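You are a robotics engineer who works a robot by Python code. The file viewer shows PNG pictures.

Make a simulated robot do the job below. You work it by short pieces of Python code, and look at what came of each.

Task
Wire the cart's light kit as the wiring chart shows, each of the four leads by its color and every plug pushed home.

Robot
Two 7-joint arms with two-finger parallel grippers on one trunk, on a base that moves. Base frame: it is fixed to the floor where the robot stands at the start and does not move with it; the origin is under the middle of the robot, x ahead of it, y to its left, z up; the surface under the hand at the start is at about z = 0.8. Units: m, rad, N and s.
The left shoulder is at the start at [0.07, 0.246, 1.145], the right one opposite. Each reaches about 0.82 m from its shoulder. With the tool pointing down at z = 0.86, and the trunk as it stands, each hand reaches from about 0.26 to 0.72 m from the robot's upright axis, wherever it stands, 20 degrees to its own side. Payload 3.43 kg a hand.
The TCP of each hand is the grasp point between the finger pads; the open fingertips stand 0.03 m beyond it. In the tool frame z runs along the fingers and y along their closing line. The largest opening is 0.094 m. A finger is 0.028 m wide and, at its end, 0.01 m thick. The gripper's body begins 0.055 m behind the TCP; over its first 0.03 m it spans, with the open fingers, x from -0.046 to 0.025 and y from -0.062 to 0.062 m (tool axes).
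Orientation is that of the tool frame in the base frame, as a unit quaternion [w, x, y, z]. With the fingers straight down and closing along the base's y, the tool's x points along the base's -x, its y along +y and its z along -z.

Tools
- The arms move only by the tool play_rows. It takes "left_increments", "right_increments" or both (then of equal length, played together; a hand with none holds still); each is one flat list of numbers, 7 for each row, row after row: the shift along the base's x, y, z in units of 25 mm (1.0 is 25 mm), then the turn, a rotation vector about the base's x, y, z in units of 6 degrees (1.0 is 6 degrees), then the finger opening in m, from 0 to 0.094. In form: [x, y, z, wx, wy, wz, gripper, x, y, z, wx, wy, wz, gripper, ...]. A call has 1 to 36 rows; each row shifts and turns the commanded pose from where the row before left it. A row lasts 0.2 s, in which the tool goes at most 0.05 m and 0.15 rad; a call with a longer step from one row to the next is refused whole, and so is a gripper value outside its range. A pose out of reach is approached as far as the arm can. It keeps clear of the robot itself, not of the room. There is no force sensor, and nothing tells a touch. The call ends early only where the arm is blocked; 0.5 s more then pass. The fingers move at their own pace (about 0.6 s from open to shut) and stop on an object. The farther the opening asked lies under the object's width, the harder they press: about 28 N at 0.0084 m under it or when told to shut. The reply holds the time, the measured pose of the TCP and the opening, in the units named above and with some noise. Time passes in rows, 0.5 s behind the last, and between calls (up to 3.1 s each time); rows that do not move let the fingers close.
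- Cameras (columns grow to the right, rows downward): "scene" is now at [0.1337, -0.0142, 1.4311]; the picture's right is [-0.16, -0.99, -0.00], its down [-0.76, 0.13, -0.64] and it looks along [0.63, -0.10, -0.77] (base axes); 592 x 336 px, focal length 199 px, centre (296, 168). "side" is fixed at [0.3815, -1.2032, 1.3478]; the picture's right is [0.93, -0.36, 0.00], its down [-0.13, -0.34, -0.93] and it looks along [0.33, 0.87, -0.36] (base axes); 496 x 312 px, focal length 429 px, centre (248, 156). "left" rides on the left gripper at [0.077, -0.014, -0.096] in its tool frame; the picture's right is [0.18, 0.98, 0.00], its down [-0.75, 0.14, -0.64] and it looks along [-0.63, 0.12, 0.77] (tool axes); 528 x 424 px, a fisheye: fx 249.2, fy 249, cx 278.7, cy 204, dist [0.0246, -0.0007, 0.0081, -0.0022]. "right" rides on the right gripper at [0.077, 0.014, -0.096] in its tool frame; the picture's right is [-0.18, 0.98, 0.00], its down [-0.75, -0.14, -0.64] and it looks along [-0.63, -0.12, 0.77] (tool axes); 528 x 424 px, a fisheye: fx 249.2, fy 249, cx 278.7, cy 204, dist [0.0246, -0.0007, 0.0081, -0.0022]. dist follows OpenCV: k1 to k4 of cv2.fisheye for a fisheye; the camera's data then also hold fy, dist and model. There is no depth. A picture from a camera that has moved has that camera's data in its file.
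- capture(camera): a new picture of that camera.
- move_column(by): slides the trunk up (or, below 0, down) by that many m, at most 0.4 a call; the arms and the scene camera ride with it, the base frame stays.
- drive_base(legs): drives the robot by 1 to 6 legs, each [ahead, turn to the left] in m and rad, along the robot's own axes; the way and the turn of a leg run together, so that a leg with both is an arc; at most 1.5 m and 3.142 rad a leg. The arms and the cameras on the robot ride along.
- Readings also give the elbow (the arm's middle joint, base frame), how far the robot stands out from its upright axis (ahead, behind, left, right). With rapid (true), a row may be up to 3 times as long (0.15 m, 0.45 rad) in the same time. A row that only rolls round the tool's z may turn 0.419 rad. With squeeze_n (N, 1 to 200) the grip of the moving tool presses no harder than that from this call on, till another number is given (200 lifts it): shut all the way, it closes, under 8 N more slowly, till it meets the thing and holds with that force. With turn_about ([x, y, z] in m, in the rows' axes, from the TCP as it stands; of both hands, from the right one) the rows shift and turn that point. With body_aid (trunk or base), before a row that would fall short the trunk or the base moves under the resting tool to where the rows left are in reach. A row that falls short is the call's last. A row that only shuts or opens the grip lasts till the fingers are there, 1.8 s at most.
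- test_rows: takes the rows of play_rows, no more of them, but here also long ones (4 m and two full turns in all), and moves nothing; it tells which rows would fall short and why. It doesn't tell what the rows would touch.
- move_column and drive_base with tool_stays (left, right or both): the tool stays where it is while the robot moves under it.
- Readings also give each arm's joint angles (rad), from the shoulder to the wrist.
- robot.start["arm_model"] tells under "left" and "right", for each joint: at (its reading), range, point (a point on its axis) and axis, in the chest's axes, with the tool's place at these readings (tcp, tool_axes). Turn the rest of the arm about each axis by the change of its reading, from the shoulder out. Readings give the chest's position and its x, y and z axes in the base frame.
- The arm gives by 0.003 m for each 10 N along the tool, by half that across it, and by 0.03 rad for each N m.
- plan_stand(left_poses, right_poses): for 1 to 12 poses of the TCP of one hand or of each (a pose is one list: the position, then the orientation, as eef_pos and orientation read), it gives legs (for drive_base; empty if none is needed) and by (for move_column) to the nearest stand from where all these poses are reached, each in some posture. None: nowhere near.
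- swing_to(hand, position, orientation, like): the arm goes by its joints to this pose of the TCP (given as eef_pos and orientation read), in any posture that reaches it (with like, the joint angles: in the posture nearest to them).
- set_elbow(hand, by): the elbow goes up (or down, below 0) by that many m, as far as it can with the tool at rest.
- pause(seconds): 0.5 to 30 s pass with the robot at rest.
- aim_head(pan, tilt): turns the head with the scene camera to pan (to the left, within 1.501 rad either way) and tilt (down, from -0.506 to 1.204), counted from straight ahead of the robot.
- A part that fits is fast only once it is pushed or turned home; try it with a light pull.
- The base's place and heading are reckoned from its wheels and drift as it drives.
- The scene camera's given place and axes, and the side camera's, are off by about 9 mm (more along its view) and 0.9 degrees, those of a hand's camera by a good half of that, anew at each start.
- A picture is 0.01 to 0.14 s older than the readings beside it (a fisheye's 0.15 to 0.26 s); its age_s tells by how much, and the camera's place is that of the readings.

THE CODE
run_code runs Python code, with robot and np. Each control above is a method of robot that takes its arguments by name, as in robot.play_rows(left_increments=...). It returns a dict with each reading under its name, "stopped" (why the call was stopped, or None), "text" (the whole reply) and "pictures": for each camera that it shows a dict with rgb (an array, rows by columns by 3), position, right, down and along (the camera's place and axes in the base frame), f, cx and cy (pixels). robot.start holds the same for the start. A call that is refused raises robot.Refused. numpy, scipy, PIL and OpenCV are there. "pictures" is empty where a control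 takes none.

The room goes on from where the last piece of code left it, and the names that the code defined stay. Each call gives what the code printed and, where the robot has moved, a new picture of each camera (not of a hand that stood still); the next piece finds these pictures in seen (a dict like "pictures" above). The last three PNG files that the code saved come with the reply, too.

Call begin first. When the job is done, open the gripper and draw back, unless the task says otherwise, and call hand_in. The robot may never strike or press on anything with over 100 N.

Request:
begin()

```text
The code runs in /workdir/runs/start0.
time: 0.0
left_eef_pos: [0.5274, 0.0807, 1.1767]
left_orientation: [0.0, 0.001, 1.0, 0.0]
left_finger_gap: 0.0937
left_joint angles: [2.63, 0.054, 0.574, 1.302, 0.209, -1.716, 1.065]
left_elbow: [0.2339, 0.2442, 1.3859]
right_eef_pos: [0.3977, -0.4328, 1.1414]
right_orientation: [0.002, 0.0, 1.0, 0.0]
right_finger_gap: 0.0941
right_joint angles: [2.766, 1.452, 0.853, 1.869, -0.225, -2.623, 1.506]
right_elbow: [0.1079, -0.5293, 1.189]
trunk travel left (down, up): [-0.725, 0.115]
robot x, y, heading: [0.0001, 0.0032, -0.003]
stands out: [0.585, 0.272, 0.316, 0.597]
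chest position: [0.0006, -0.0, 1.1447]
chest axes: [[1.0, 0.0, -0.0001], [0.0, 1.0, 0.0002], [0.0001, -0.0002, 1.0]]
head pan, tilt: [-0.166, 0.881]
at 0 s; pictures: scene, right, left, side
```

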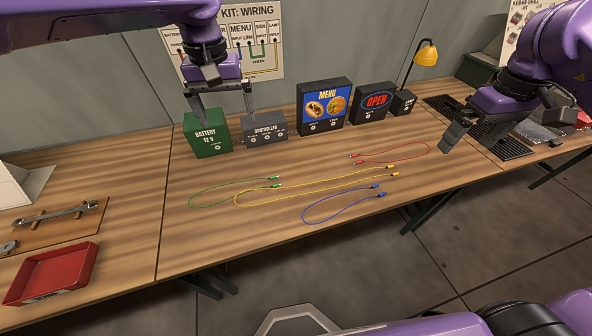

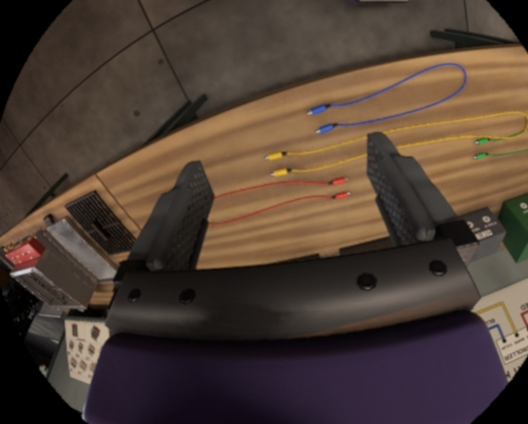

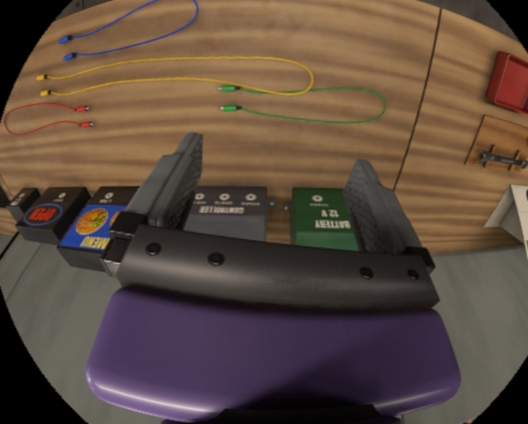

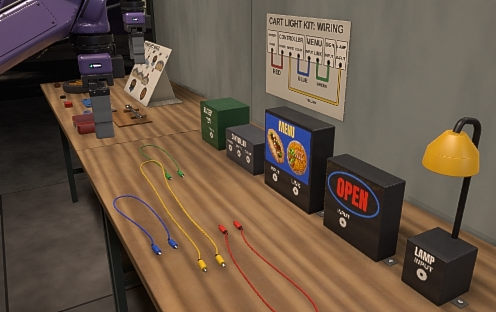

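```python
from PIL import Image
import cv2, os
print(os.getcwd())
print(robot.start.keys())
for k,v in robot.start['pictures'].items():
    print(k,{a:b for a,b in v.items() if a!='rgb'}, v['rgb'].shape)
def zoom(img, box, s, name):
    x0,y0,x1,y1=box
    im=Image.fromarray(img).crop(box).resize((int((x1-x0)*s),int((y1-y0)*s)),Image.BICUBIC)
    im.save(name)
P=robot.start['pictures']
zoom(P['side']['rgb'],(250,0,370,130),8,'a.png')
zoom(P['scene']['rgb'],(150,0,450,240),4,'b.png')
zoom(P['side']['rgb'],(90,80,496,312),3,'c.png')
print(robot.start['arm_model'])
```

```text
/workdir/runs/start0
dict_keys(['stopped', 'text', 'time', 'left_eef_pos', 'left_orientation', 'left_finger_gap', 'left_joint angles', 'left_elbow', 'right_eef_pos', 'right_orientation', 'right_finger_gap', 'right_joint angles', 'right_elbow', 'trunk travel left (down, up)', 'robot x, y, heading', 'stands out', 'chest position', 'chest axes', 'head pan, tilt', 'pictures', 'arm_model'])
scene {'position': array([ 0.1337, -0.0142,  1.4311]), 'right': array([-1.649e-01, -9.863e-01, -2.000e-04]), 'down': array([-0.7612,  0.1273, -0.6359]), 'along': array([ 0.6272, -0.1047, -0.7718]), 'f': 198.7, 'cx': 296.0, 'cy': 168.0, 'age_s': 0.04} (336, 592, 3)
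right {'position': array([ 0.3203, -0.4178,  1.2385]), 'right': array([ 1.819e-01,  9.833e-01, -6.000e-04]), 'down': array([ 0.7535, -0.139 ,  0.6426]), 'along': array([ 0.6318, -0.1174, -0.7661]), 'f': 249.2, 'cx': 278.7, 'cy': 204.0, 'fy': 249.0, 'dist': array([ 0.0246, -0.0007,  0.0081, -0.0022]), 'model': 'fisheye', 'age_s': 0.251} (424, 528, 3)
left {'position': array([0.4498, 0.0679, 1.2724]), 'right': array([-1.830e-01,  9.831e-01, -1.000e-04]), 'down': array([0.7537, 0.1404, 0.642 ]), 'along': array([ 0.6312,  0.1174, -0.7666]), 'f': 249.2, 'cx': 278.7, 'cy': 204.0, 'fy': 249.0, 'dist': array([ 0.0246, -0.0007,  0.0081, -0.0022]), 'model': 'fisheye', 'age_s': 0.193} (424, 528, 3)
side {'position': array([ 0.3815, -1.2032,  1.3478]), 'right': array([ 0.9339, -0.3575,  0.    ]), 'down': array([-0.1289, -0.3368, -0.9327]), 'along': array([ 0.3334,  0.8711, -0.3606]), 'f': 428.6, 'cx': 248.0, 'cy': 156.0, 'age_s': 0.028} (312, 496, 3)
{'left': {'at': [2.62951, 0.05411, 0.57404, 1.30236, 0.21031, -1.71548, 1.06378], 'range': [[-1.15192, 2.96706], [-0.40143, 2.56563], [-2.56563, 2.56563], [0.03491, 2.51327], [-2.86234, 2.86234], [-2.86234, 2.86234], [-3.00197, 3.00197]], 'point': [[0.0699, 0.1773, 0.0], [0.0699, 0.2465, 0.0], [0.1123, 0.2512, 0.0756], [0.2336, 0.2461, 0.2406], [0.3327, 0.1975, 0.2535], [0.5259, 0.0818, 0.2214], [0.5259, 0.0818, 0.1664]], 'axis': [[0.0, -1.0, 0.0002], [-0.8718, 0.0001, 0.4899], [-0.4892, -0.0542, -0.8705], [0.4512, 0.8384, -0.3058], [-0.8494, 0.5085, 0.141], [-0.7575, -0.4203, 0.4996], [-0.001, 0.0005, 1.0]], 'slides': [False, False, False, False, False, False, False], 'tcp': [0.526, 0.0817, 0.0314], 'tool_axes': [[-1.0, -0.0001, -0.001], [-0.0001, 1.0, -0.0005], [0.001, -0.0005, -1.0]]}, 'right': {'at': [2.76652, 1.45176, 0.85399, 1.86995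, -0.2248, -2.62271, 1.50639], 'range': [[-1.15192, 2.96706], [-0.40143, 2.56563], [-2.56563, 2.56563], [0.03491, 2.51327], [-2.86234, 2.86234], [-2.86234, 2.86234], [-3.00197, 3.00197]], 'point': [[0.0699, -0.1769, 0.0001], [0.0699, -0.2461, 0.0001], [0.0736, -0.3323, 0.0097], [0.1087, -0.5309, 0.0457], [0.2069, -0.5178, 0.096], [0.3964, -0.4318, 0.1877], [0.3966, -0.4318, 0.1327]], 'axis': [[0.0, -1.0, 0.0002], [0.9306, -0.0001, -0.3661], [0.0435, -0.9929, 0.1107], [-0.4627, 0.0782, 0.883], [0.8333, 0.3782, 0.4032], [0.8658, -0.0549, -0.4974], [0.0031, -0.001, -1.0]], 'slides': [False, False, False, False, False, False, False], 'tcp': [0.397, -0.432, -0.0023], 'tool_axes': [[-1.0, -0.0016, -0.0031], [-0.0016, 1.0, -0.001], [0.0031, -0.001, -1.0]]}}
at 0 s; pictures: a.png, b.png, c.png
```

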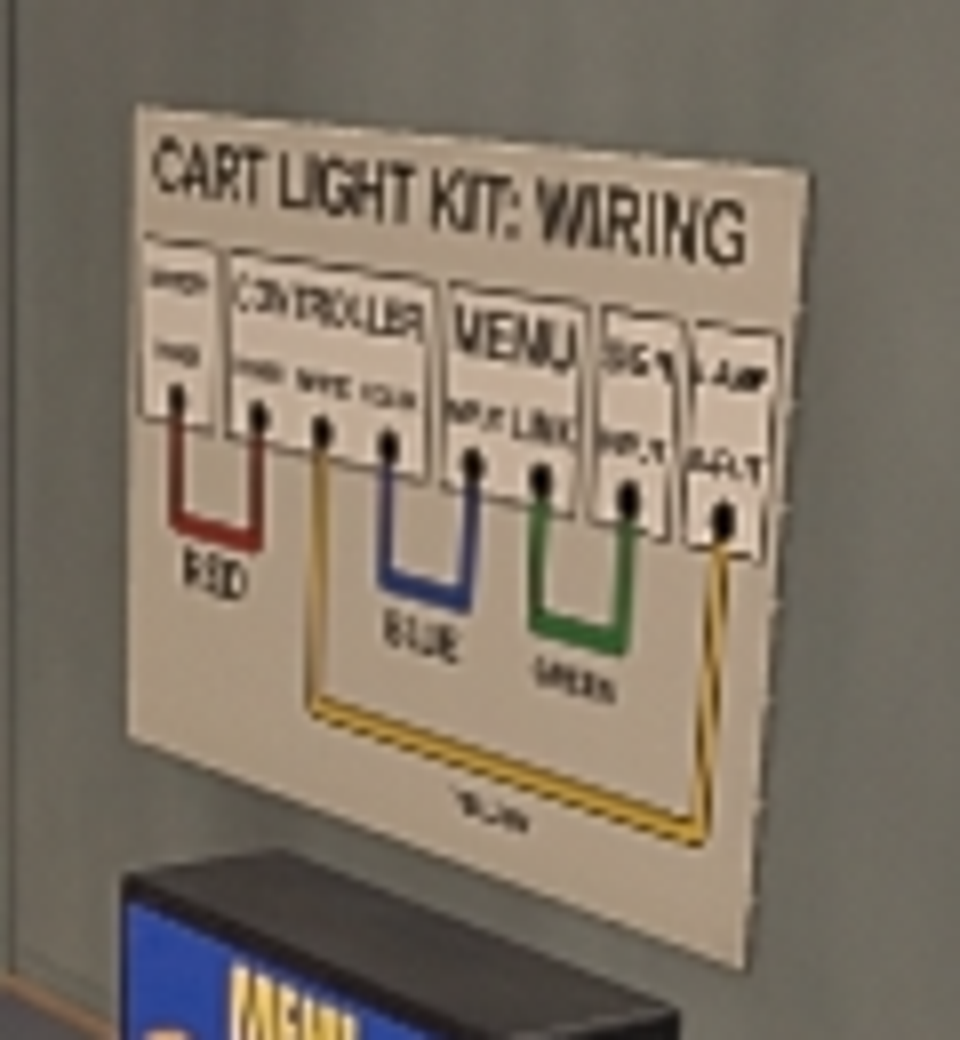

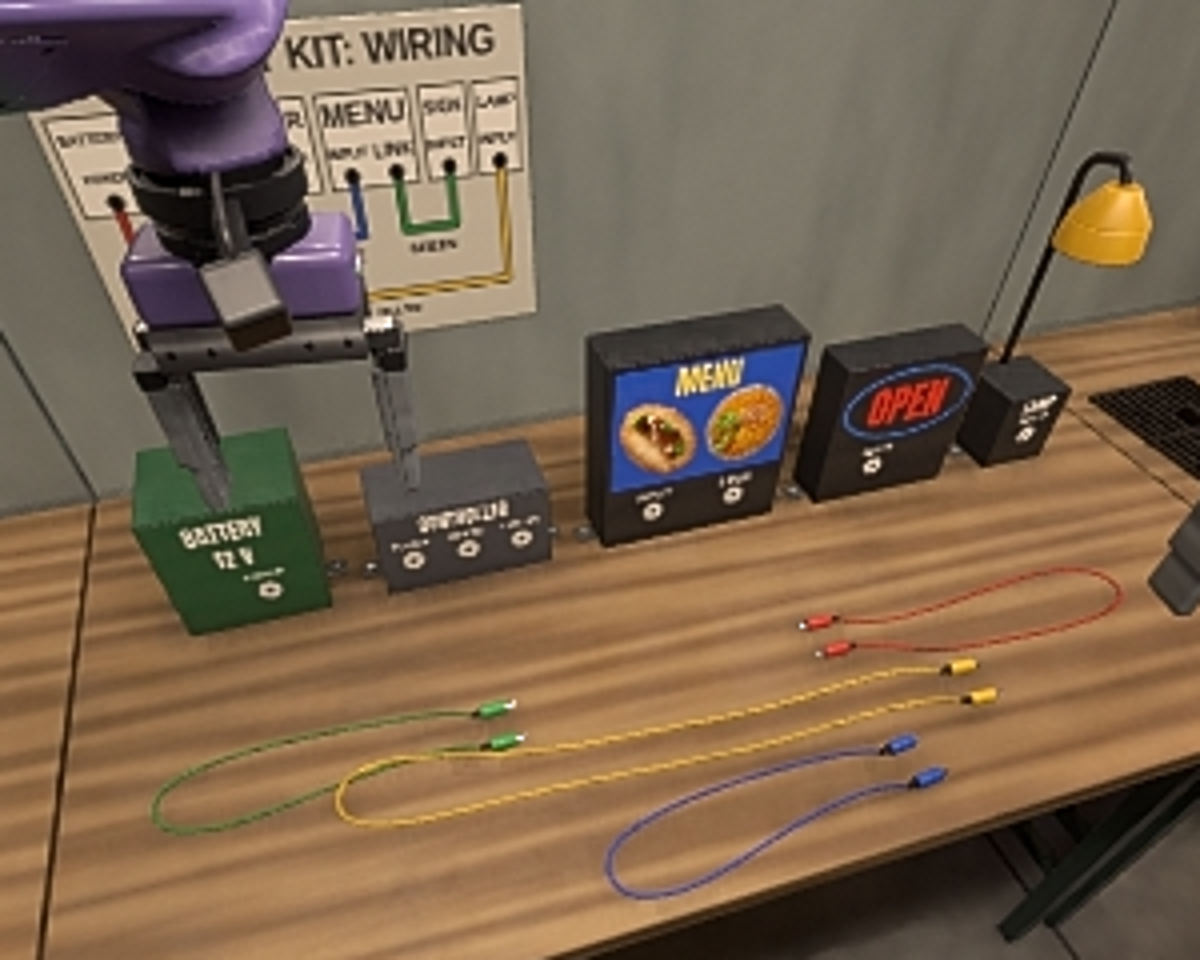

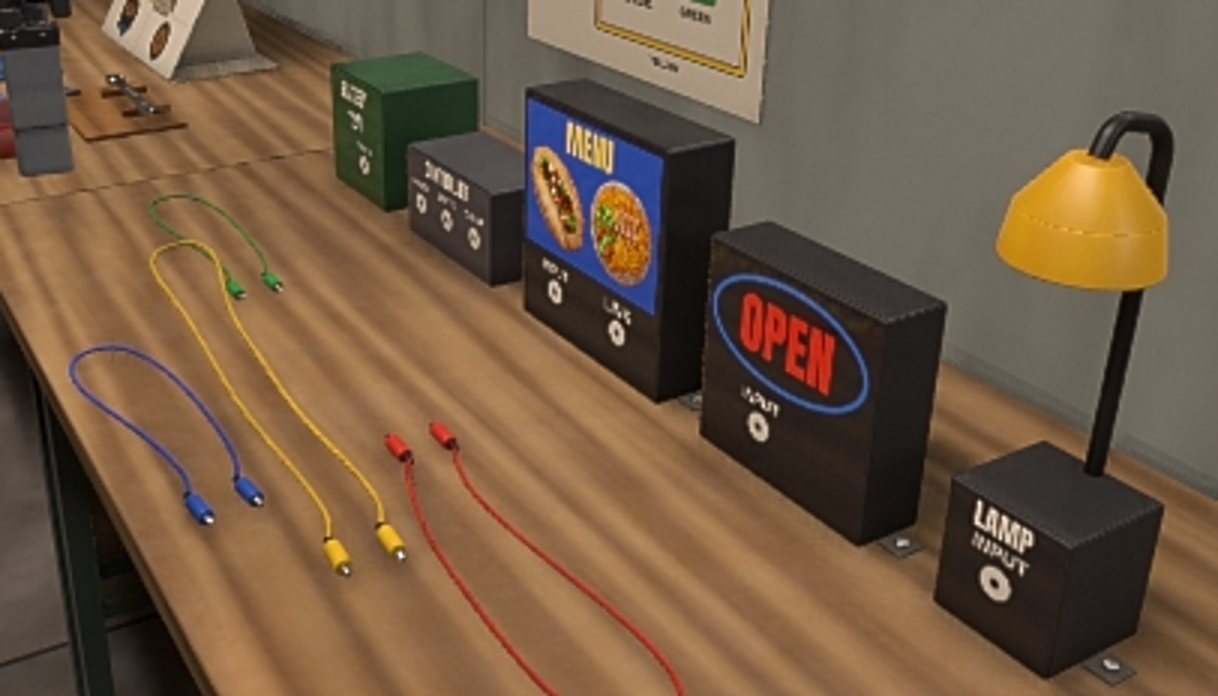

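```python
import time
from scipy.spatial.transform import Rotation as Rot
def camR(c): return np.array([c['right'],c['down'],c['along']]).T
def ray(c,u,v):
    if c.get('model')=='fisheye':
        K=np.array([[c['f'],0,c['cx']],[0,c['fy'],c['cy']],[0,0,1.]])
        x=(u-c['cx'])/c['f']; y=(v-c['cy'])/c['fy']
        td=np.hypot(x,y); th=td; k=c['dist']
        for _ in range(20):
            f=th*(1+k[0]*th**2+k[1]*th**4+k[2]*th**6+k[3]*th**8)-td
            df=1+3*k[0]*th**2+5*k[1]*th**4+7*k[2]*th**6+9*k[3]*th**8
            th-=f/df
        s=np.sin(th)/max(td,1e-9)
        d=np.array([x*s,y*s,np.cos(th)])
    else:
        d=np.array([(u-c['cx'])/c['f'],(v-c['cy'])/c['f'],1.])
    d=camR(c)@d
    return np.array(c['position'],float), d/np.linalg.norm(d)
def proj(c,p):
    p=np.asarray(p,float)
    q=(p-c['position'])@camR(c)
    if c.get('model')=='fisheye':
        r=np.hypot(q[...,0],q[...,1]); th=np.arctan2(r,q[...,2]); k=c['dist']
        td=th*(1+k[0]*th**2+k[1]*th**4+k[2]*th**6+k[3]*th**8)
        s=td/np.maximum(r,1e-9)
        return np.stack([c['cx']+c['f']*q[...,0]*s,c['cy']+c['fy']*q[...,1]*s],-1)
    return np.stack([c['cx']+c['f']*q[...,0]/q[...,2],c['cy']+c['f']*q[...,1]/q[...,2]],-1)
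def onplane(c,u,v,val,ax=2):
    o,d=ray(c,u,v); return o+d*(val-o[ax])/d[ax]
def tri(rs):
    A=np.zeros((3,3));b=np.zeros(3)
    for o,d in rs:
        M=np.eye(3)-np.outer(d,d);A+=M;b+=M@o
    p=np.linalg.solve(A,b)
    return p,[float(np.linalg.norm(np.cross(p-o,d))) for o,d in rs]
np.set_printoptions(precision=4,suppress=True,linewidth=150)
sc=P['scene'];sd=P['side']
pairs={'bat':((270,590),(364,164)),'c1':((413,559),(421,203)),'c2':((468,548),(446,220)),'c3':((521,537),(474,238)),
'm1':((653,511),(555,293)),'m2':((733,494),(617,332)),'sign':((872,465),(758,427)),'lamp':((1025,433),(995,583)),
'g1':((495,710),(272,281)),'g2':((503,742),(236,289)),'r1':((820,623),(442,435)),'r2':((836,649),(398,447)),
'y1':((960,667),(389,540)),'y2':((980,696),(336,555)),'b1':((900,744),(249,490)),'b2':((930,777),(198,507))}
for k,(a,b) in pairs.items():
    print(k,*tri([ray(sc,150+a[0]/4,a[1]/4),ray(sd,90+b[0]/3,80+b[1]/3)]))
```

```text
bat [0.7753 0.2104 0.8567] [0.009798988658173764, 0.009798988658173882]
c1 [0.798  0.0628 0.8553] [0.008537110512415057, 0.008537110512415265]
c2 [0.8059 0.0032 0.8553] [0.008543083680558724, 0.008543083680558524]
c3 [ 0.8151 -0.0559  0.855 ] [0.008794562317604091, 0.00879456231760431]
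m1 [ 0.8366 -0.21    0.8536] [0.009033731481962768, 0.009033731481962844]
m2 [ 0.8506 -0.3084  0.855 ] [0.009581318399553349, 0.00958131839955319]
sign [ 0.8767 -0.4904  0.8542] [0.008969753916835308, 0.00896975391683498]
lamp [ 0.9069 -0.7063  0.8553] [0.00909843146225634, 0.009098431462256251]
g1 [ 0.612  -0.004   0.8175] [0.009849210340974572, 0.009849210340974543]
g2 [ 0.574  -0.0078  0.8164] [0.009834134869608333, 0.009834134869608354]
r1 [ 0.6708 -0.3563  0.8172] [0.01009622561378442, 0.01009622561378452]
r2 [ 0.6329 -0.3597  0.8166] [0.009746714746799647, 0.009746714746799353]
y1 [ 0.5891 -0.4749  0.8162] [0.00961617486779318, 0.009616174867793275]
y2 [ 0.5506 -0.477   0.8156] [0.009056871576790438, 0.009056871576790521]
b1 [ 0.5105 -0.3755  0.8157] [0.009829448858525536, 0.009829448858525953]
b2 [ 0.4709 -0.3861  0.8172] [0.009759040922159321, 0.009759040922159146]
at 0 s; pictures: none, as the robot has not moved
```

```python
r=robot.aim_head(pan=0.0,tilt=1.2)
print(r['text'])
r=robot.capture(camera='scene')
zoom(r['pictures']['scene']['rgb'],(0,0,592,336),2.5,'a.png')
c=r['pictures']['scene']; cdown=c
zoom(P['side']['rgb'],(50,0,150,150),7,'b.png')
zoom(P['right']['rgb'],(100,40,528,300),3,'c.png')
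```

```text
time: 1.2
left_eef_pos: [0.5275, 0.0807, 1.1766]
left_orientation: [0.0, 0.001, 1.0, 0.0]
left_finger_gap: 0.0937
left_joint angles: [2.63, 0.054, 0.574, 1.302, 0.209, -1.716, 1.065]
left_elbow: [0.2339, 0.2442, 1.3859]
right_eef_pos: [0.3977, -0.4328, 1.1414]
right_orientation: [0.002, 0.0, 1.0, 0.0]
right_finger_gap: 0.0941
right_joint angles: [2.766, 1.452, 0.853, 1.869, -0.225, -2.623, 1.506]
right_elbow: [0.1079, -0.5293, 1.189]
trunk travel left (down, up): [-0.725, 0.115]
robot x, y, heading: [0.0001, 0.0032, -0.003]
stands out: [0.585, 0.272, 0.316, 0.597]
chest position: [0.0007, -0.0, 1.1447]
chest axes: [[1.0, 0.0, -0.0001], [0.0, 1.0, 0.0002], [0.0001, -0.0002, 1.0]]
head pan, tilt: [0.002, 1.199]
at 1 s; pictures: scene, side, a.png, b.png, c.png
```

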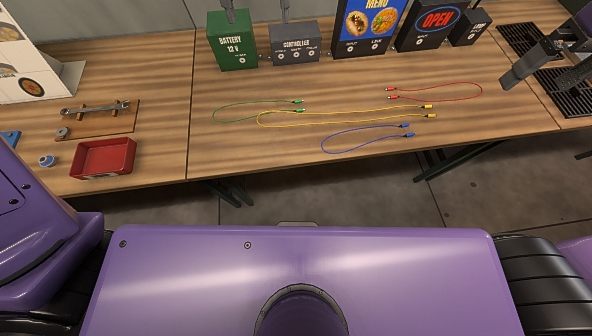

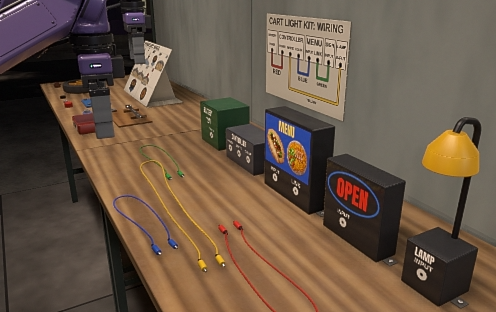

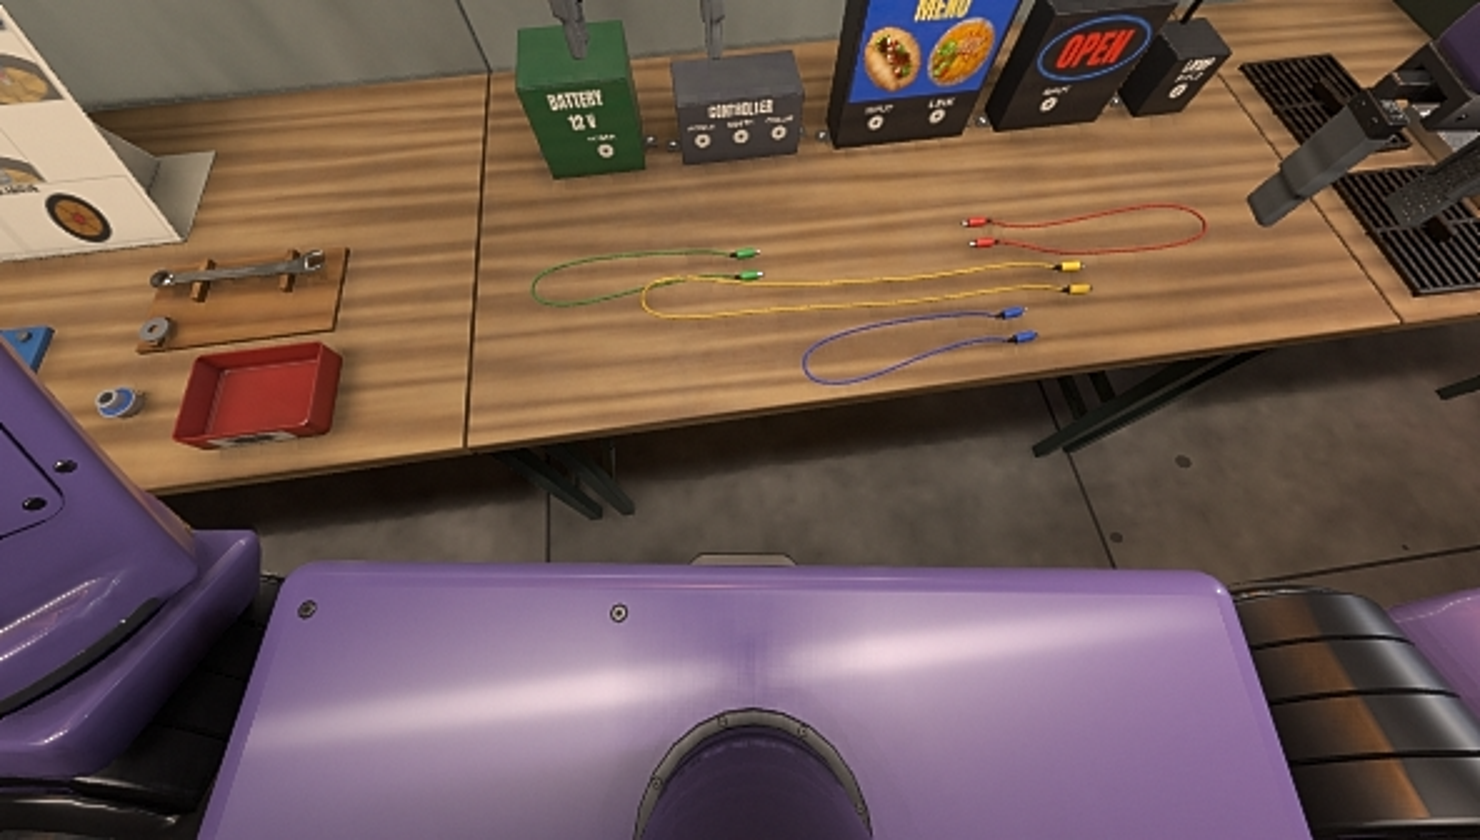

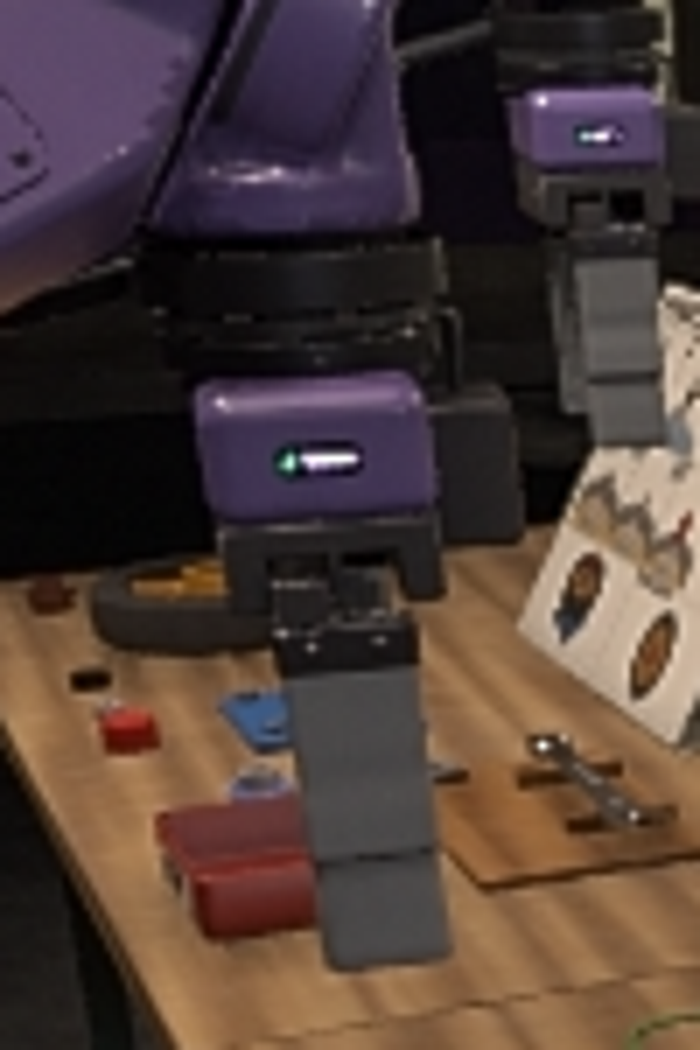

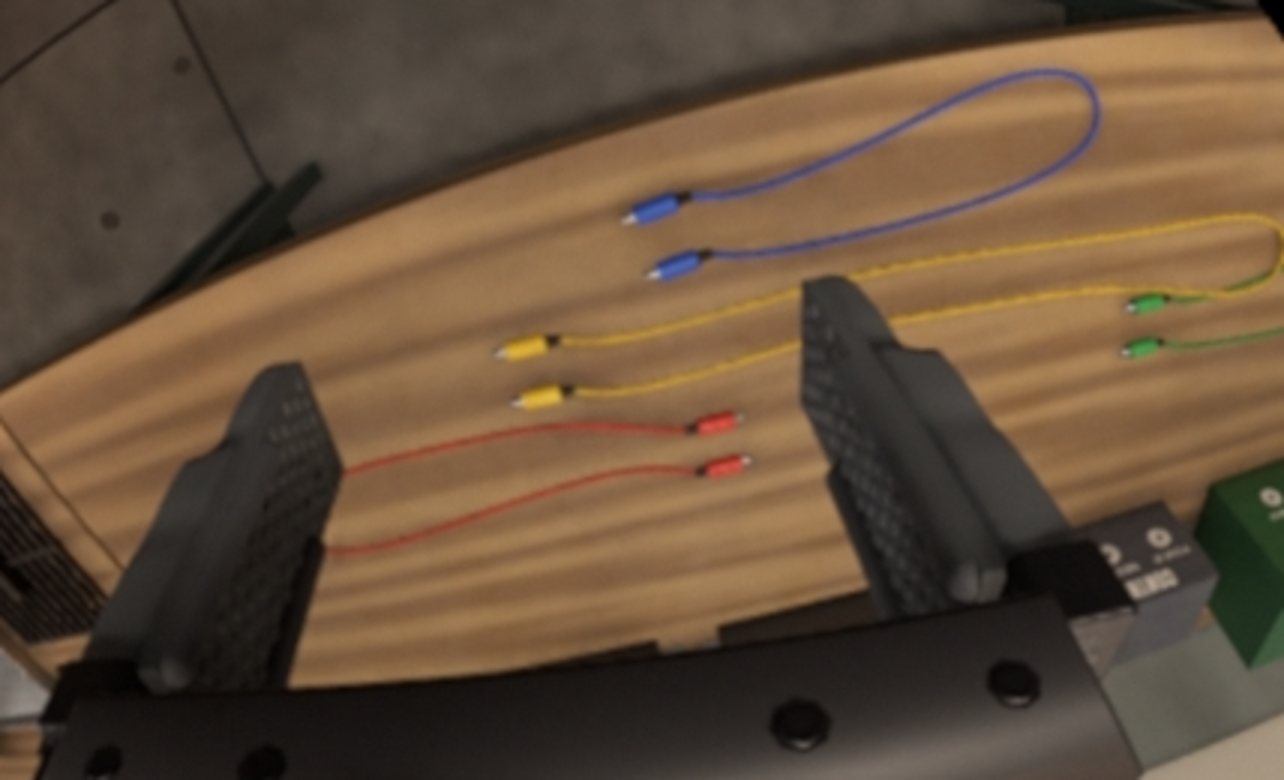

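```python
for nm,(u,v,z) in {'edgeL':(465,447,.81),'edgeR':(1400,322,.81),'legL':(600,516,0),'legL2':(630,512,0),'legR':(1037,455,0),'legR2':(1067,451,0),'base':(745,555,0.2)}.items():
    print(nm,onplane(cdown,u/2.5,v/2.5,z))
last=dict(robot.start)
def upd(r):
    global last
    last=r
    return r
def q2R(q): return Rot.from_quat([q[1],q[2],q[3],q[0]]).as_matrix()
def R2q(R):
    q=Rot.from_matrix(R).as_quat(); return [float(q[3]),float(q[0]),float(q[1]),float(q[2])]
def pose(h,r=None):
    r=r or last
    return np.array(r[h+'_eef_pos'],float), q2R(r[h+'_orientation'])
grip={'left':0.094,'right':0.094}
R0=np.diag([-1.,1,-1])
def Rz(a): return Rot.from_euler('z',a,degrees=True).as_matrix()
def Ry(a): return Rot.from_euler('y',a,degrees=True).as_matrix()
def Rx(a): return Rot.from_euler('x',a,degrees=True).as_matrix()
def RT(yaw,tilt): # fingers lean by tilt toward heading yaw
    return Rz(yaw)@Ry(-tilt)@R0
def mkrows(dp,dw,g,step=0.03,rstep=0.12,nmin=1):
    n=int(max(nmin,np.ceil(np.linalg.norm(dp)/step),np.ceil(np.linalg.norm(dw)/rstep)))
    return [list(np.array(dp)/n/0.025)+list(np.array(dw)/n/np.radians(6))+[g] for _ in range(n)]
def play(h,rows,**kw):
    for i in range(0,len(rows),36):
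        r=upd(robot.play_rows(**{h+'_increments':[float(x) for row in rows[i:i+36] for x in row]},**kw))
        if r['stopped']:
            print('STOPPED',r['stopped']); break
    return r
def rows_to(h,p,R,g=None,frm=None,**kw):
    p0,Rc=frm or pose(h)
    if g is None: g=grip[h]
    return mkrows(np.array(p)-p0,Rot.from_matrix(R@Rc.T).as_rotvec(),g,**kw)
def goto(h,p,R,g=None,v=True,**kw):
    if g is not None: grip[h]=g
    r=play(h,rows_to(h,p,R,**kw))
    p1,R1=pose(h)
    if v: print(h,'at',p1,'err mm',(p1-p)*1000,'deg',np.degrees(Rot.from_matrix(R1@R.T).as_rotvec()),'gap',r[h+'_finger_gap'])
    return r
def test(h,wps):
    frm=pose(h); rows=[]
    for p,R in wps:
        rows+=mkrows(np.array(p)-frm[0],Rot.from_matrix(R@frm[1].T).as_rotvec(),grip[h],step=10,rstep=10); frm=(np.array(p),R)
    r=robot.test_rows(**{h+'_increments':[float(x) for row in rows for x in row]})
    return r['text']
def cap(cam):
    r=robot.capture(camera=cam)
    c=dict(r['pictures'][cam])
    if 'left_eef_pos' in r: upd(r)
    c['read']={k:v for k,v in last.items() if k not in('pictures','text','arm_model')}
    return c
print(RT(0,25))
print(test('left',[([0.58,0.05,0.92],RT(8,25))]))
r=robot.capture(camera='left'); print(r.keys())
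```

```text
edgeL [0.3067 0.3481 0.81  ]
edgeR [ 0.4922 -0.9229  0.81  ]
legL [0.3675 0.3965 0.    ]
legL2 [0.3789 0.3126 0.    ]
legR [ 0.5494 -0.8785  0.    ]
legR2 [ 0.562  -0.9703  0.    ]
base [ 0.2396 -0.0116  0.2   ]
[[-0.9063  0.      0.4226]
 [ 0.      1.      0.    ]
 [-0.4226  0.     -0.9063]]
every row is in reach
dict_keys(['stopped', 'text', 'taken', 'pictures'])
at 1 s; pictures: scene, side
```

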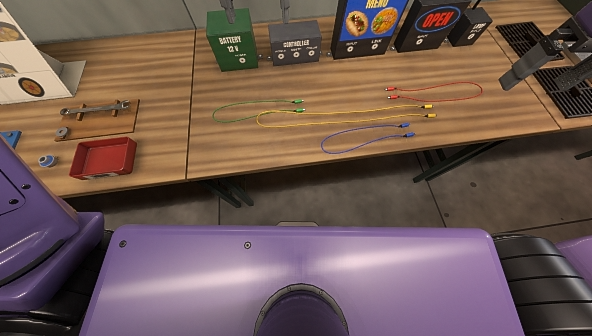

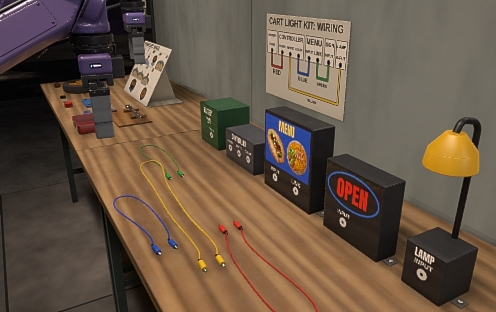

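```python
print(r['taken'])
goto('left',[0.62,0.03,0.95],RT(8,25))
r=upd(robot.aim_head(pan=0.1,tilt=0.4))
print(r['text'])
c=cap('scene'); zoom(c['rgb'],(200,90,400,240),6,'a.png')
c=cap('left'); zoom(c['rgb'][::-1,::-1],(0,100,528,424),3,'b.png')
```

```text
left at [0.6187 0.0312 0.9488] err mm [-1.3  1.2 -1.2] deg [-0.1846  0.2037  0.1873] gap 0.0937
time: 5.1
left_eef_pos: [0.6189, 0.0314, 0.9489]
left_orientation: [0.214, -0.07, 0.974, 0.014]
left_finger_gap: 0.0937
left_joint angles: [2.293, -0.271, 0.372, 1.374, -0.435, -0.698, 1.208]
left_elbow: [0.2923, 0.1577, 1.3071]
right_eef_pos: [0.3979, -0.433, 1.1412]
right_orientation: [0.002, 0.0, 1.0, 0.0]
right_finger_gap: 0.0941
right_joint angles: [2.766, 1.45, 0.853, 1.868, -0.223, -2.623, 1.506]
right_elbow: [0.1107, -0.5328, 1.1904]
trunk travel left (down, up): [-0.725, 0.115]
robot x, y, heading: [0.0001, 0.0032, -0.003]
stands out: [0.651, 0.272, 0.313, 0.597]
chest position: [0.0007, -0.0001, 1.1443]
chest axes: [[1.0, 0.0, -0.0002], [0.0, 1.0, 0.0002], [0.0002, -0.0002, 1.0]]
head pan, tilt: [0.098, 0.401]
at 5 s; pictures: scene, left, side, a.png, b.png
```

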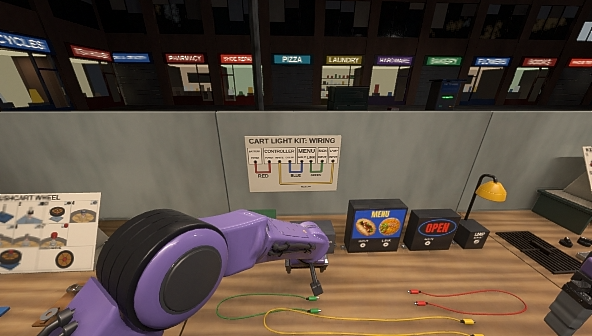

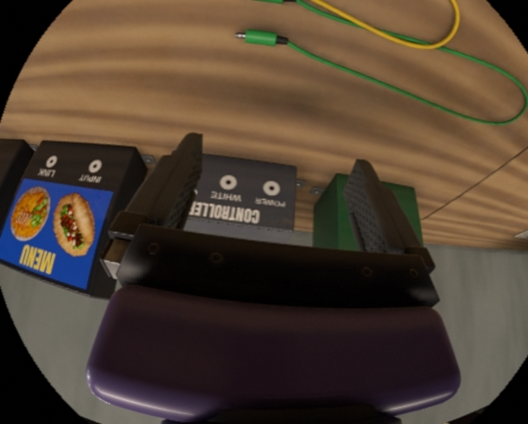

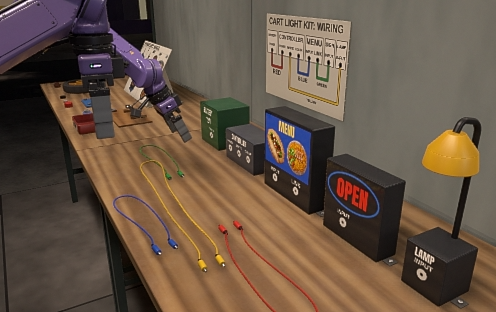

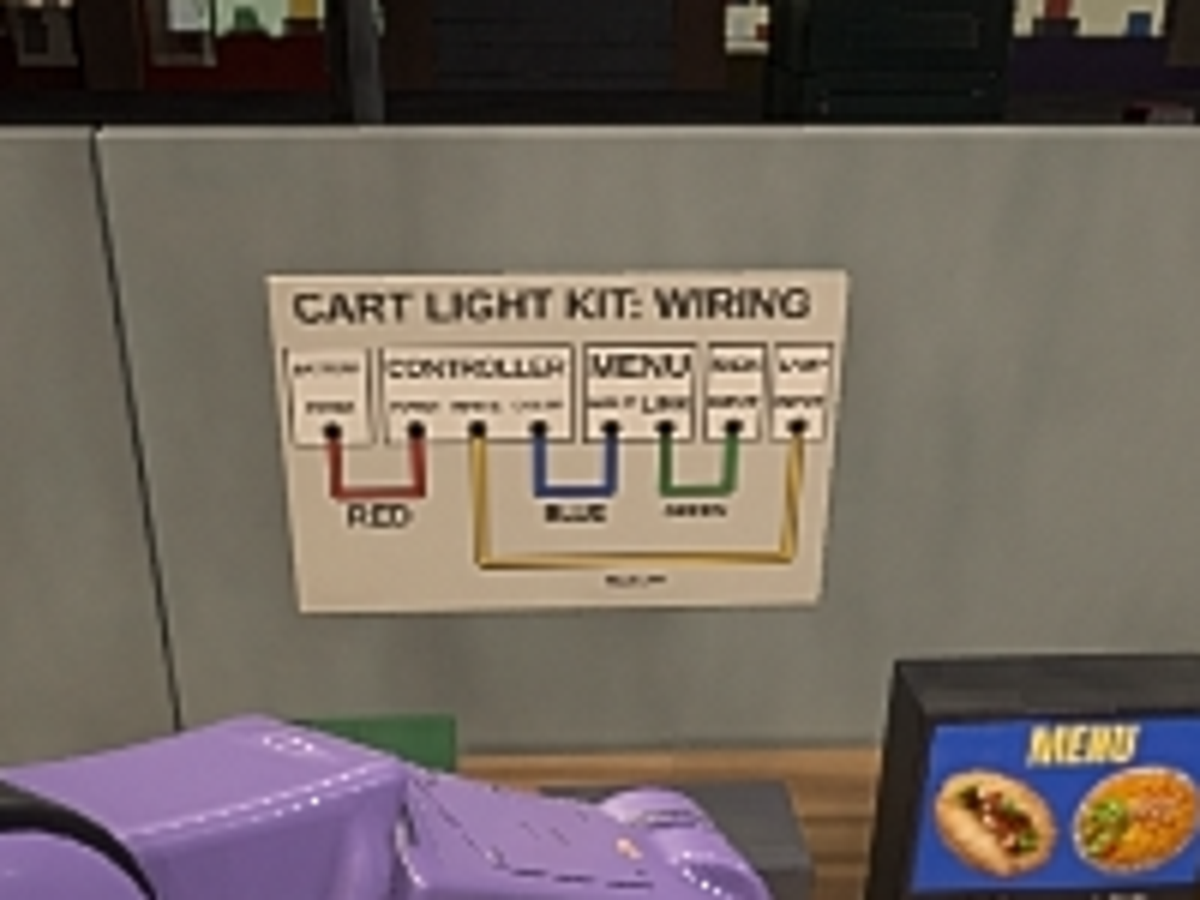

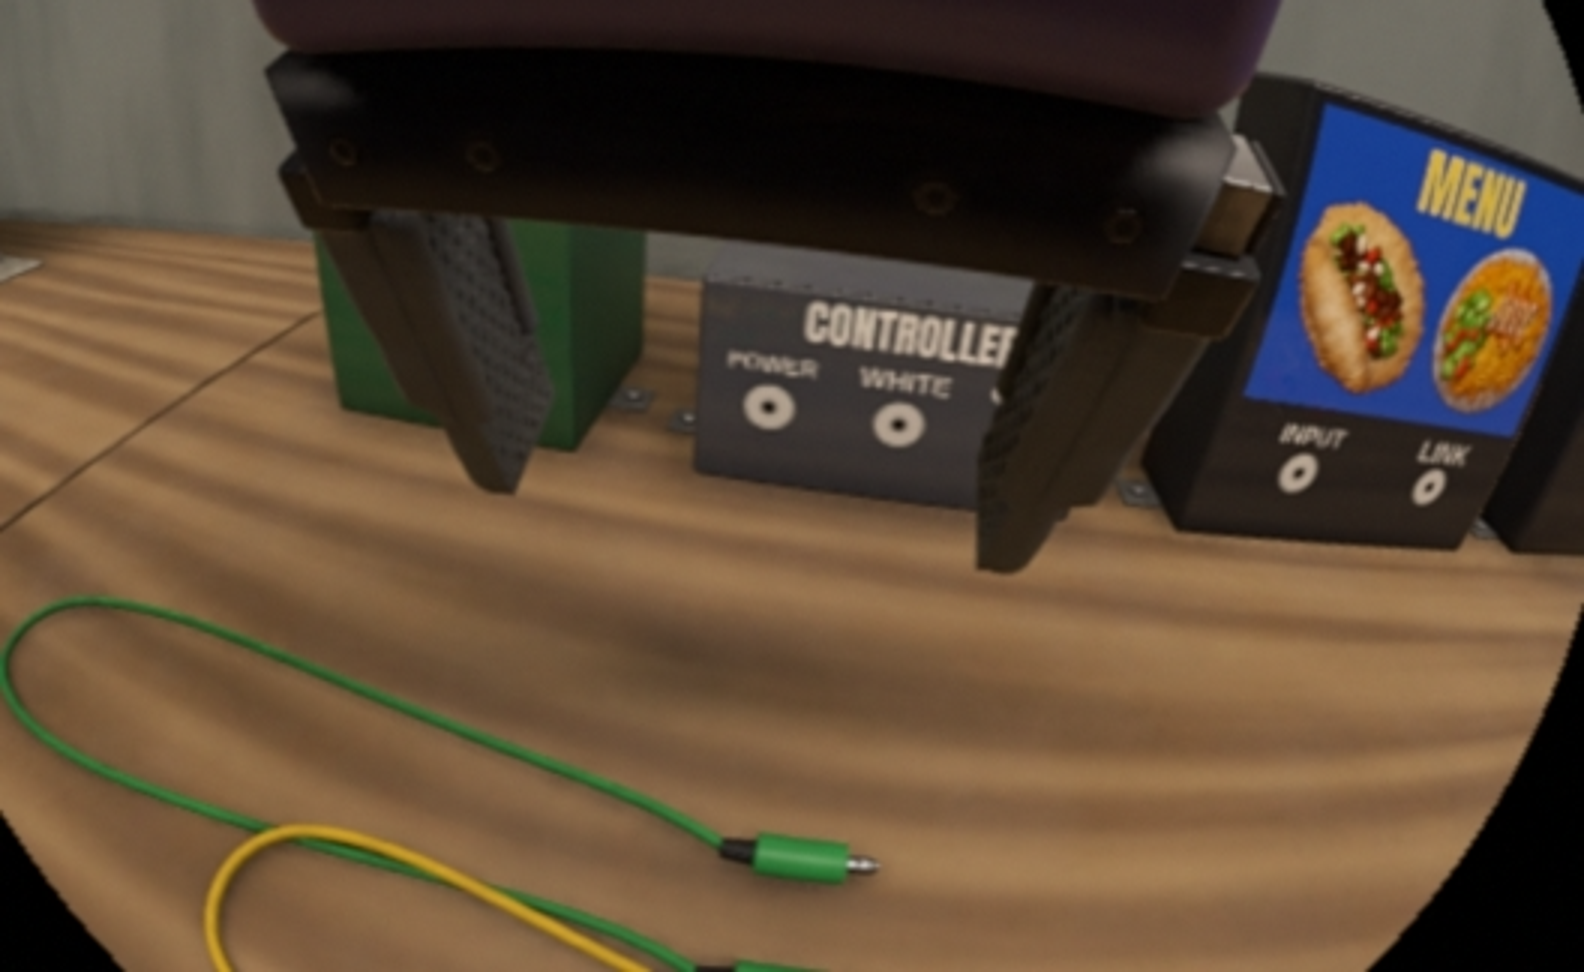

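```python
c=cap('side'); zoom(c['rgb'],(60,20,220,160),7,'a.png')
r=upd(robot.aim_head(pan=-0.9,tilt=0.45))
c=cap('scene'); zoom(c['rgb'],(200,90,420,280),5,'b.png')
```

```text
at 7 s; pictures: scene, side, a.png, b.png
```

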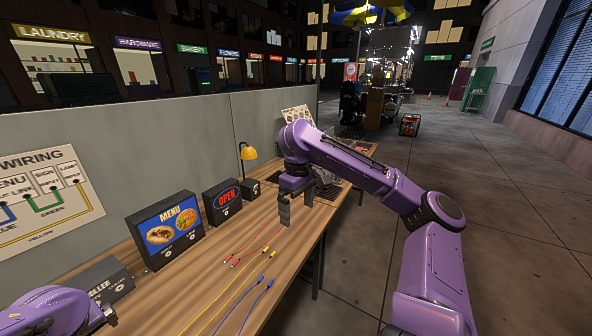

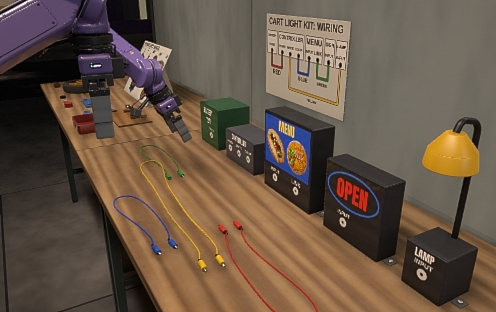

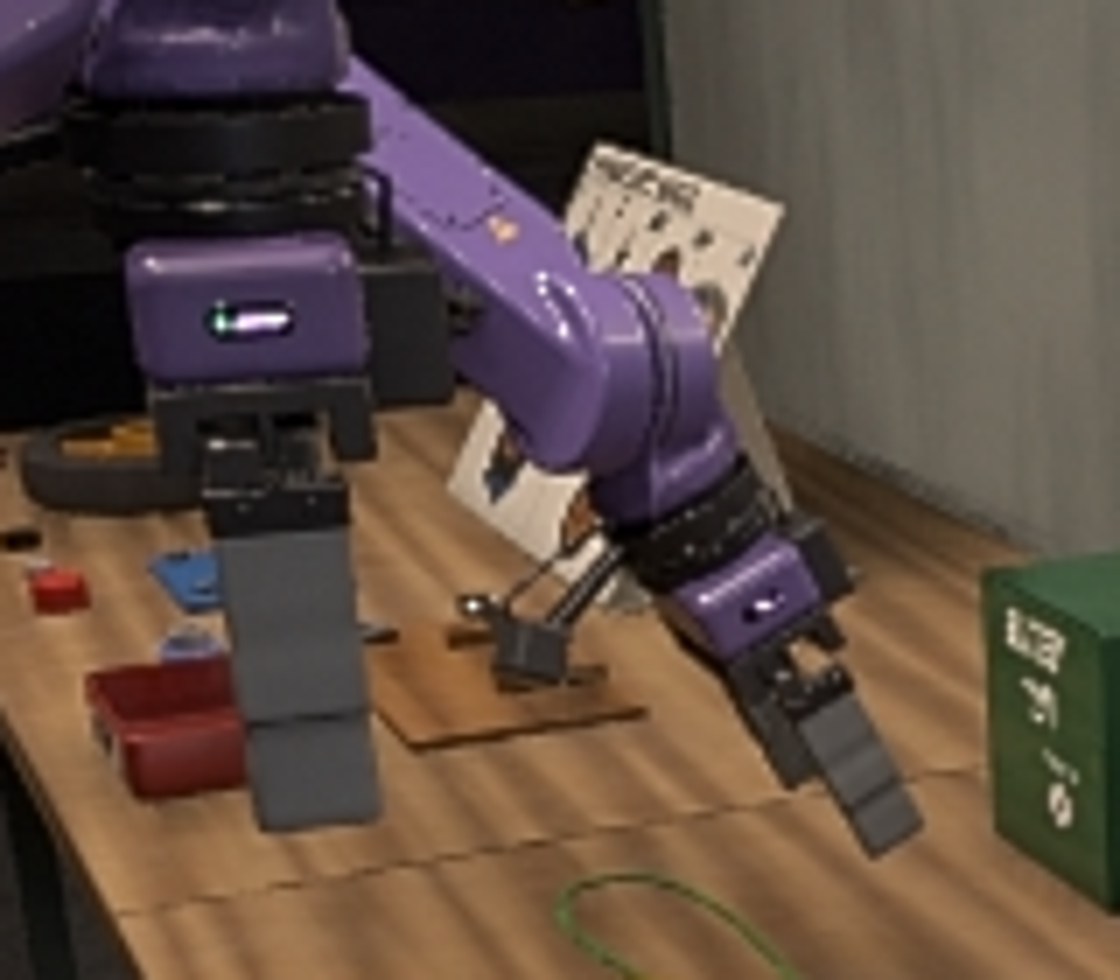

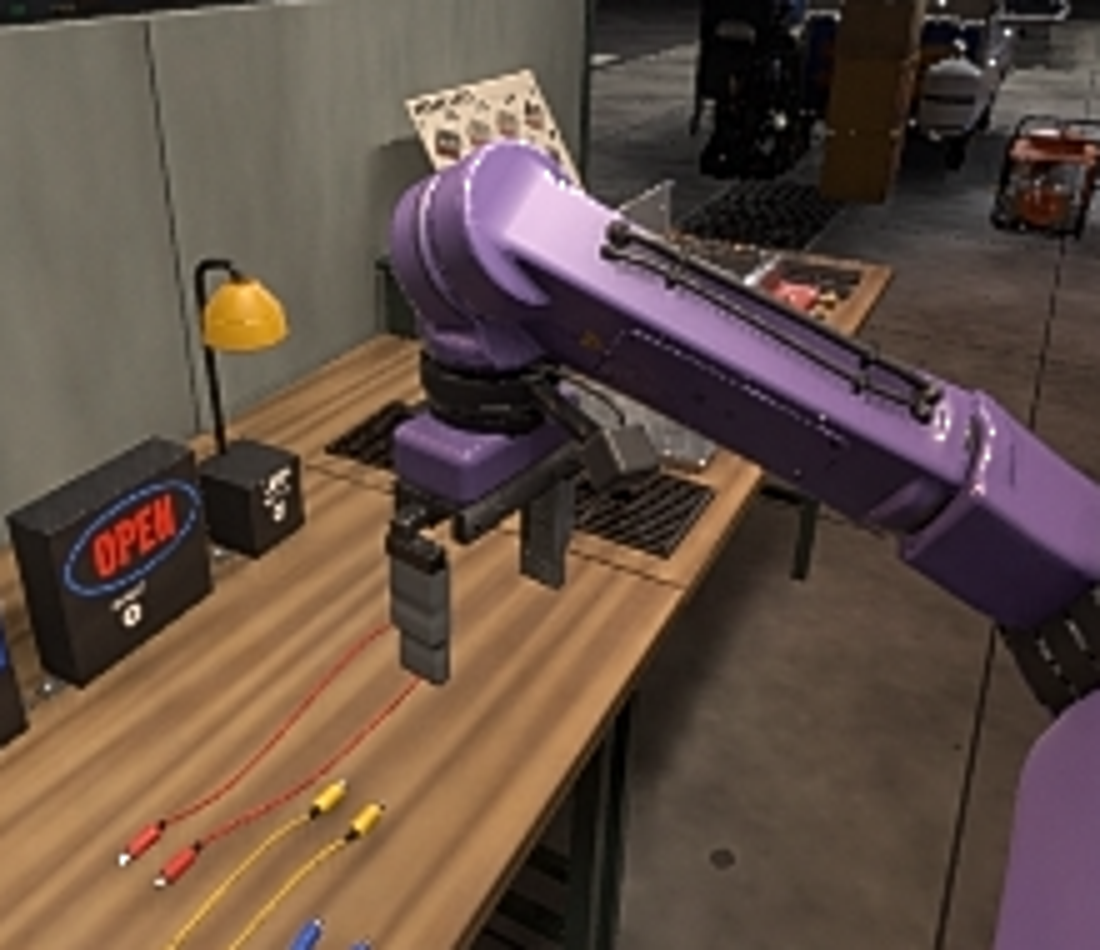

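```python
goto('left',[0.45,0.2,1.08],RT(0,10))
goto('right',[0.42,-0.25,1.08],RT(0,10))
th=np.radians(8.17); n,t=0.13,-0.36
x=n*np.cos(th)-t*np.sin(th); y=n*np.sin(th)+t*np.cos(th)
a=np.arctan2(y,x); d=np.hypot(x,y); print(x,y,a,d)
r=upd(robot.drive_base(legs=[[0,float(a)],[float(d),0],[0,float(th-a)]]))
print(r['text'])
r=upd(robot.aim_head(pan=0,tilt=0.85))
```

```text
left at [0.4511 0.2002 1.0804] err mm [1.1 0.2 0.4] deg [-0.0842 -0.0983 -0.3525] gap 0.0937
right at [ 0.4187 -0.2492  1.0827] err mm [-1.3  0.8  2.7] deg [-0.3625  0.13    0.1984] gap 0.0941
0.17984044150310632 -0.33787189229050674 -1.081664062473018 0.38275318418009274
time: 19.7
left_eef_pos: [0.6181, -0.0951, 1.0824]
left_orientation: [0.088, -0.054, 0.995, 0.004]
left_finger_gap: 0.0937
left_joint angles: [2.946, 0.394, 0.347, 2.073, -0.328, -1.073, 0.902]
left_elbow: [0.3034, 0.0165, 1.4078]
right_eef_pos: [0.6365, -0.5464, 1.0818]
right_orientation: [0.088, -0.058, 0.994, 0.005]
right_finger_gap: 0.0941
right_joint angles: [2.475, 1.171, 0.997, 2.199, -0.721, -1.822, 1.51]
right_elbow: [0.4125, -0.8278, 1.246]
trunk travel left (down, up): [-0.726, 0.114]
robot x, y, heading: [0.1899, -0.3425, 0.111]
stands out: [0.486, 0.272, 0.418, 0.578]
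chest position: [0.1929, -0.3456, 1.1465]
chest axes: [[0.9938, 0.1114, -0.0001], [-0.1114, 0.9938, 0.0004], [0.0001, -0.0004, 1.0]]
head pan, tilt: [-0.899, 0.45]
at 21 s; pictures: scene, right, left, side
```

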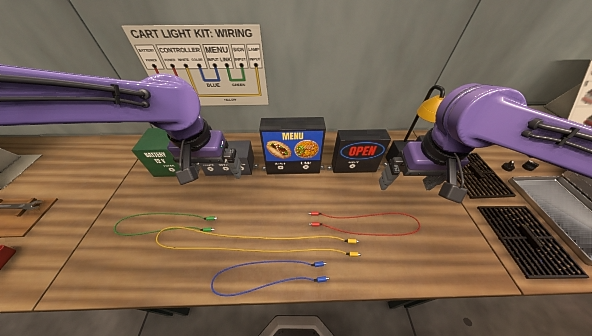

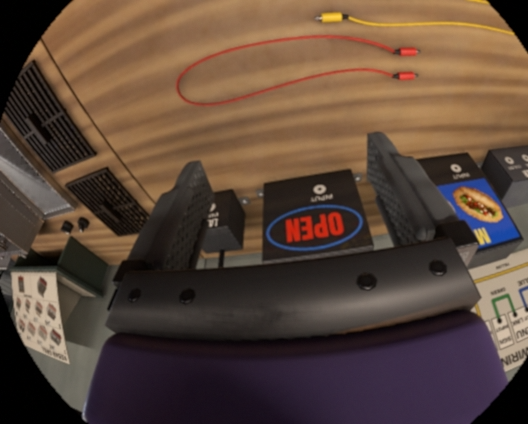

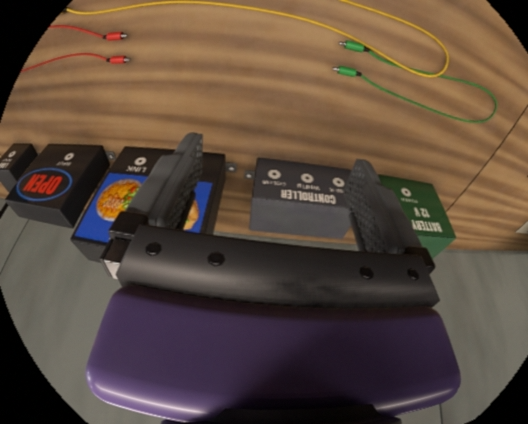

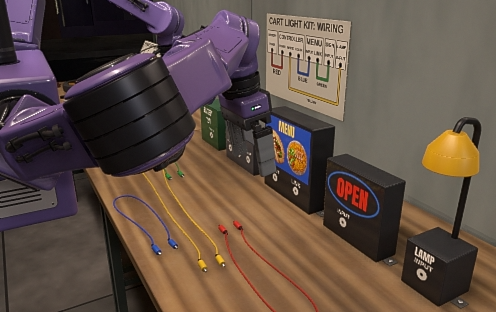

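```python
TH=8.17
def W(n,t,z): return Rz(TH)@np.array([n,t,z])
def Bf(p): return Rz(-TH)@np.array(p)
S0={'bat':(0.797,0.098),'c1':(0.797,-0.051),'c2':(0.797,-0.111),'c3':(0.797,-0.171),'m1':(0.797,-0.327),'m2':(0.797,-0.426),'sign':(0.797,-0.610),'lamp':(0.797,-0.828)}
SK={k:W(*v,0.85) for k,v in S0.items()}
def shot(h):
    r=upd(robot.pause(seconds=0.5))
    return cap(h)
def mark(c,pts,name,s=2,flip=True):
    im=cv2.resize(c['rgb'],None,fx=s,fy=s,interpolation=cv2.INTER_CUBIC)
    for p in pts:
        u,v=proj(c,p); cv2.drawMarker(im,(int((u+.5)*s),int((v+.5)*s)),(255,0,255),cv2.MARKER_CROSS,10,1)
    if flip: im=im[::-1,::-1]
    if name: Image.fromarray(im).save(name)
    return im
views={'left':[],'right':[]}
for (n,t,z,yaw,tilt) in [(0.66,-0.11,0.95,0,25),(0.70,-0.11,0.89,0,25),(0.68,-0.04,0.90,-30,25),(0.68,-0.16,0.90,30,25)]:
    goto('left',W(n,t,z),RT(TH+yaw,tilt))
    views['left'].append(shot('left'))
ims=[mark(c,SK.values(),None,1.5) for c in views['left']]
Image.fromarray(np.vstack([np.hstack(ims[:2]),np.hstack(ims[2:4])])).save('a.png')
print(views['left'][0].keys())
```

```text
left at [ 0.6675 -0.0159  0.9496] err mm [-1.4337 -0.8095 -0.4   ] deg [ 0.1028  0.3608 -0.2741] gap 0.0937
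left at [ 0.7082 -0.008   0.8889] err mm [-0.3277  1.4061 -1.1   ] deg [ 0.2784 -0.3492  0.2269] gap 0.0937
left at [0.6794 0.0562 0.9009] err mm [ 0.617  -0.8412  0.9   ] deg [-0.8017 -0.0296 -0.1923] gap 0.0937
left at [ 0.6954 -0.0628  0.8979] err mm [-0.4362 -1.0591 -2.1   ] deg [ 0.0902 -0.0133 -0.2465] gap 0.0937
dict_keys(['position', 'right', 'down', 'along', 'f', 'cx', 'cy', 'fy', 'dist', 'model', 'age_s', 'rgb', 'read'])
at 31 s; pictures: scene, left, side, a.png
```

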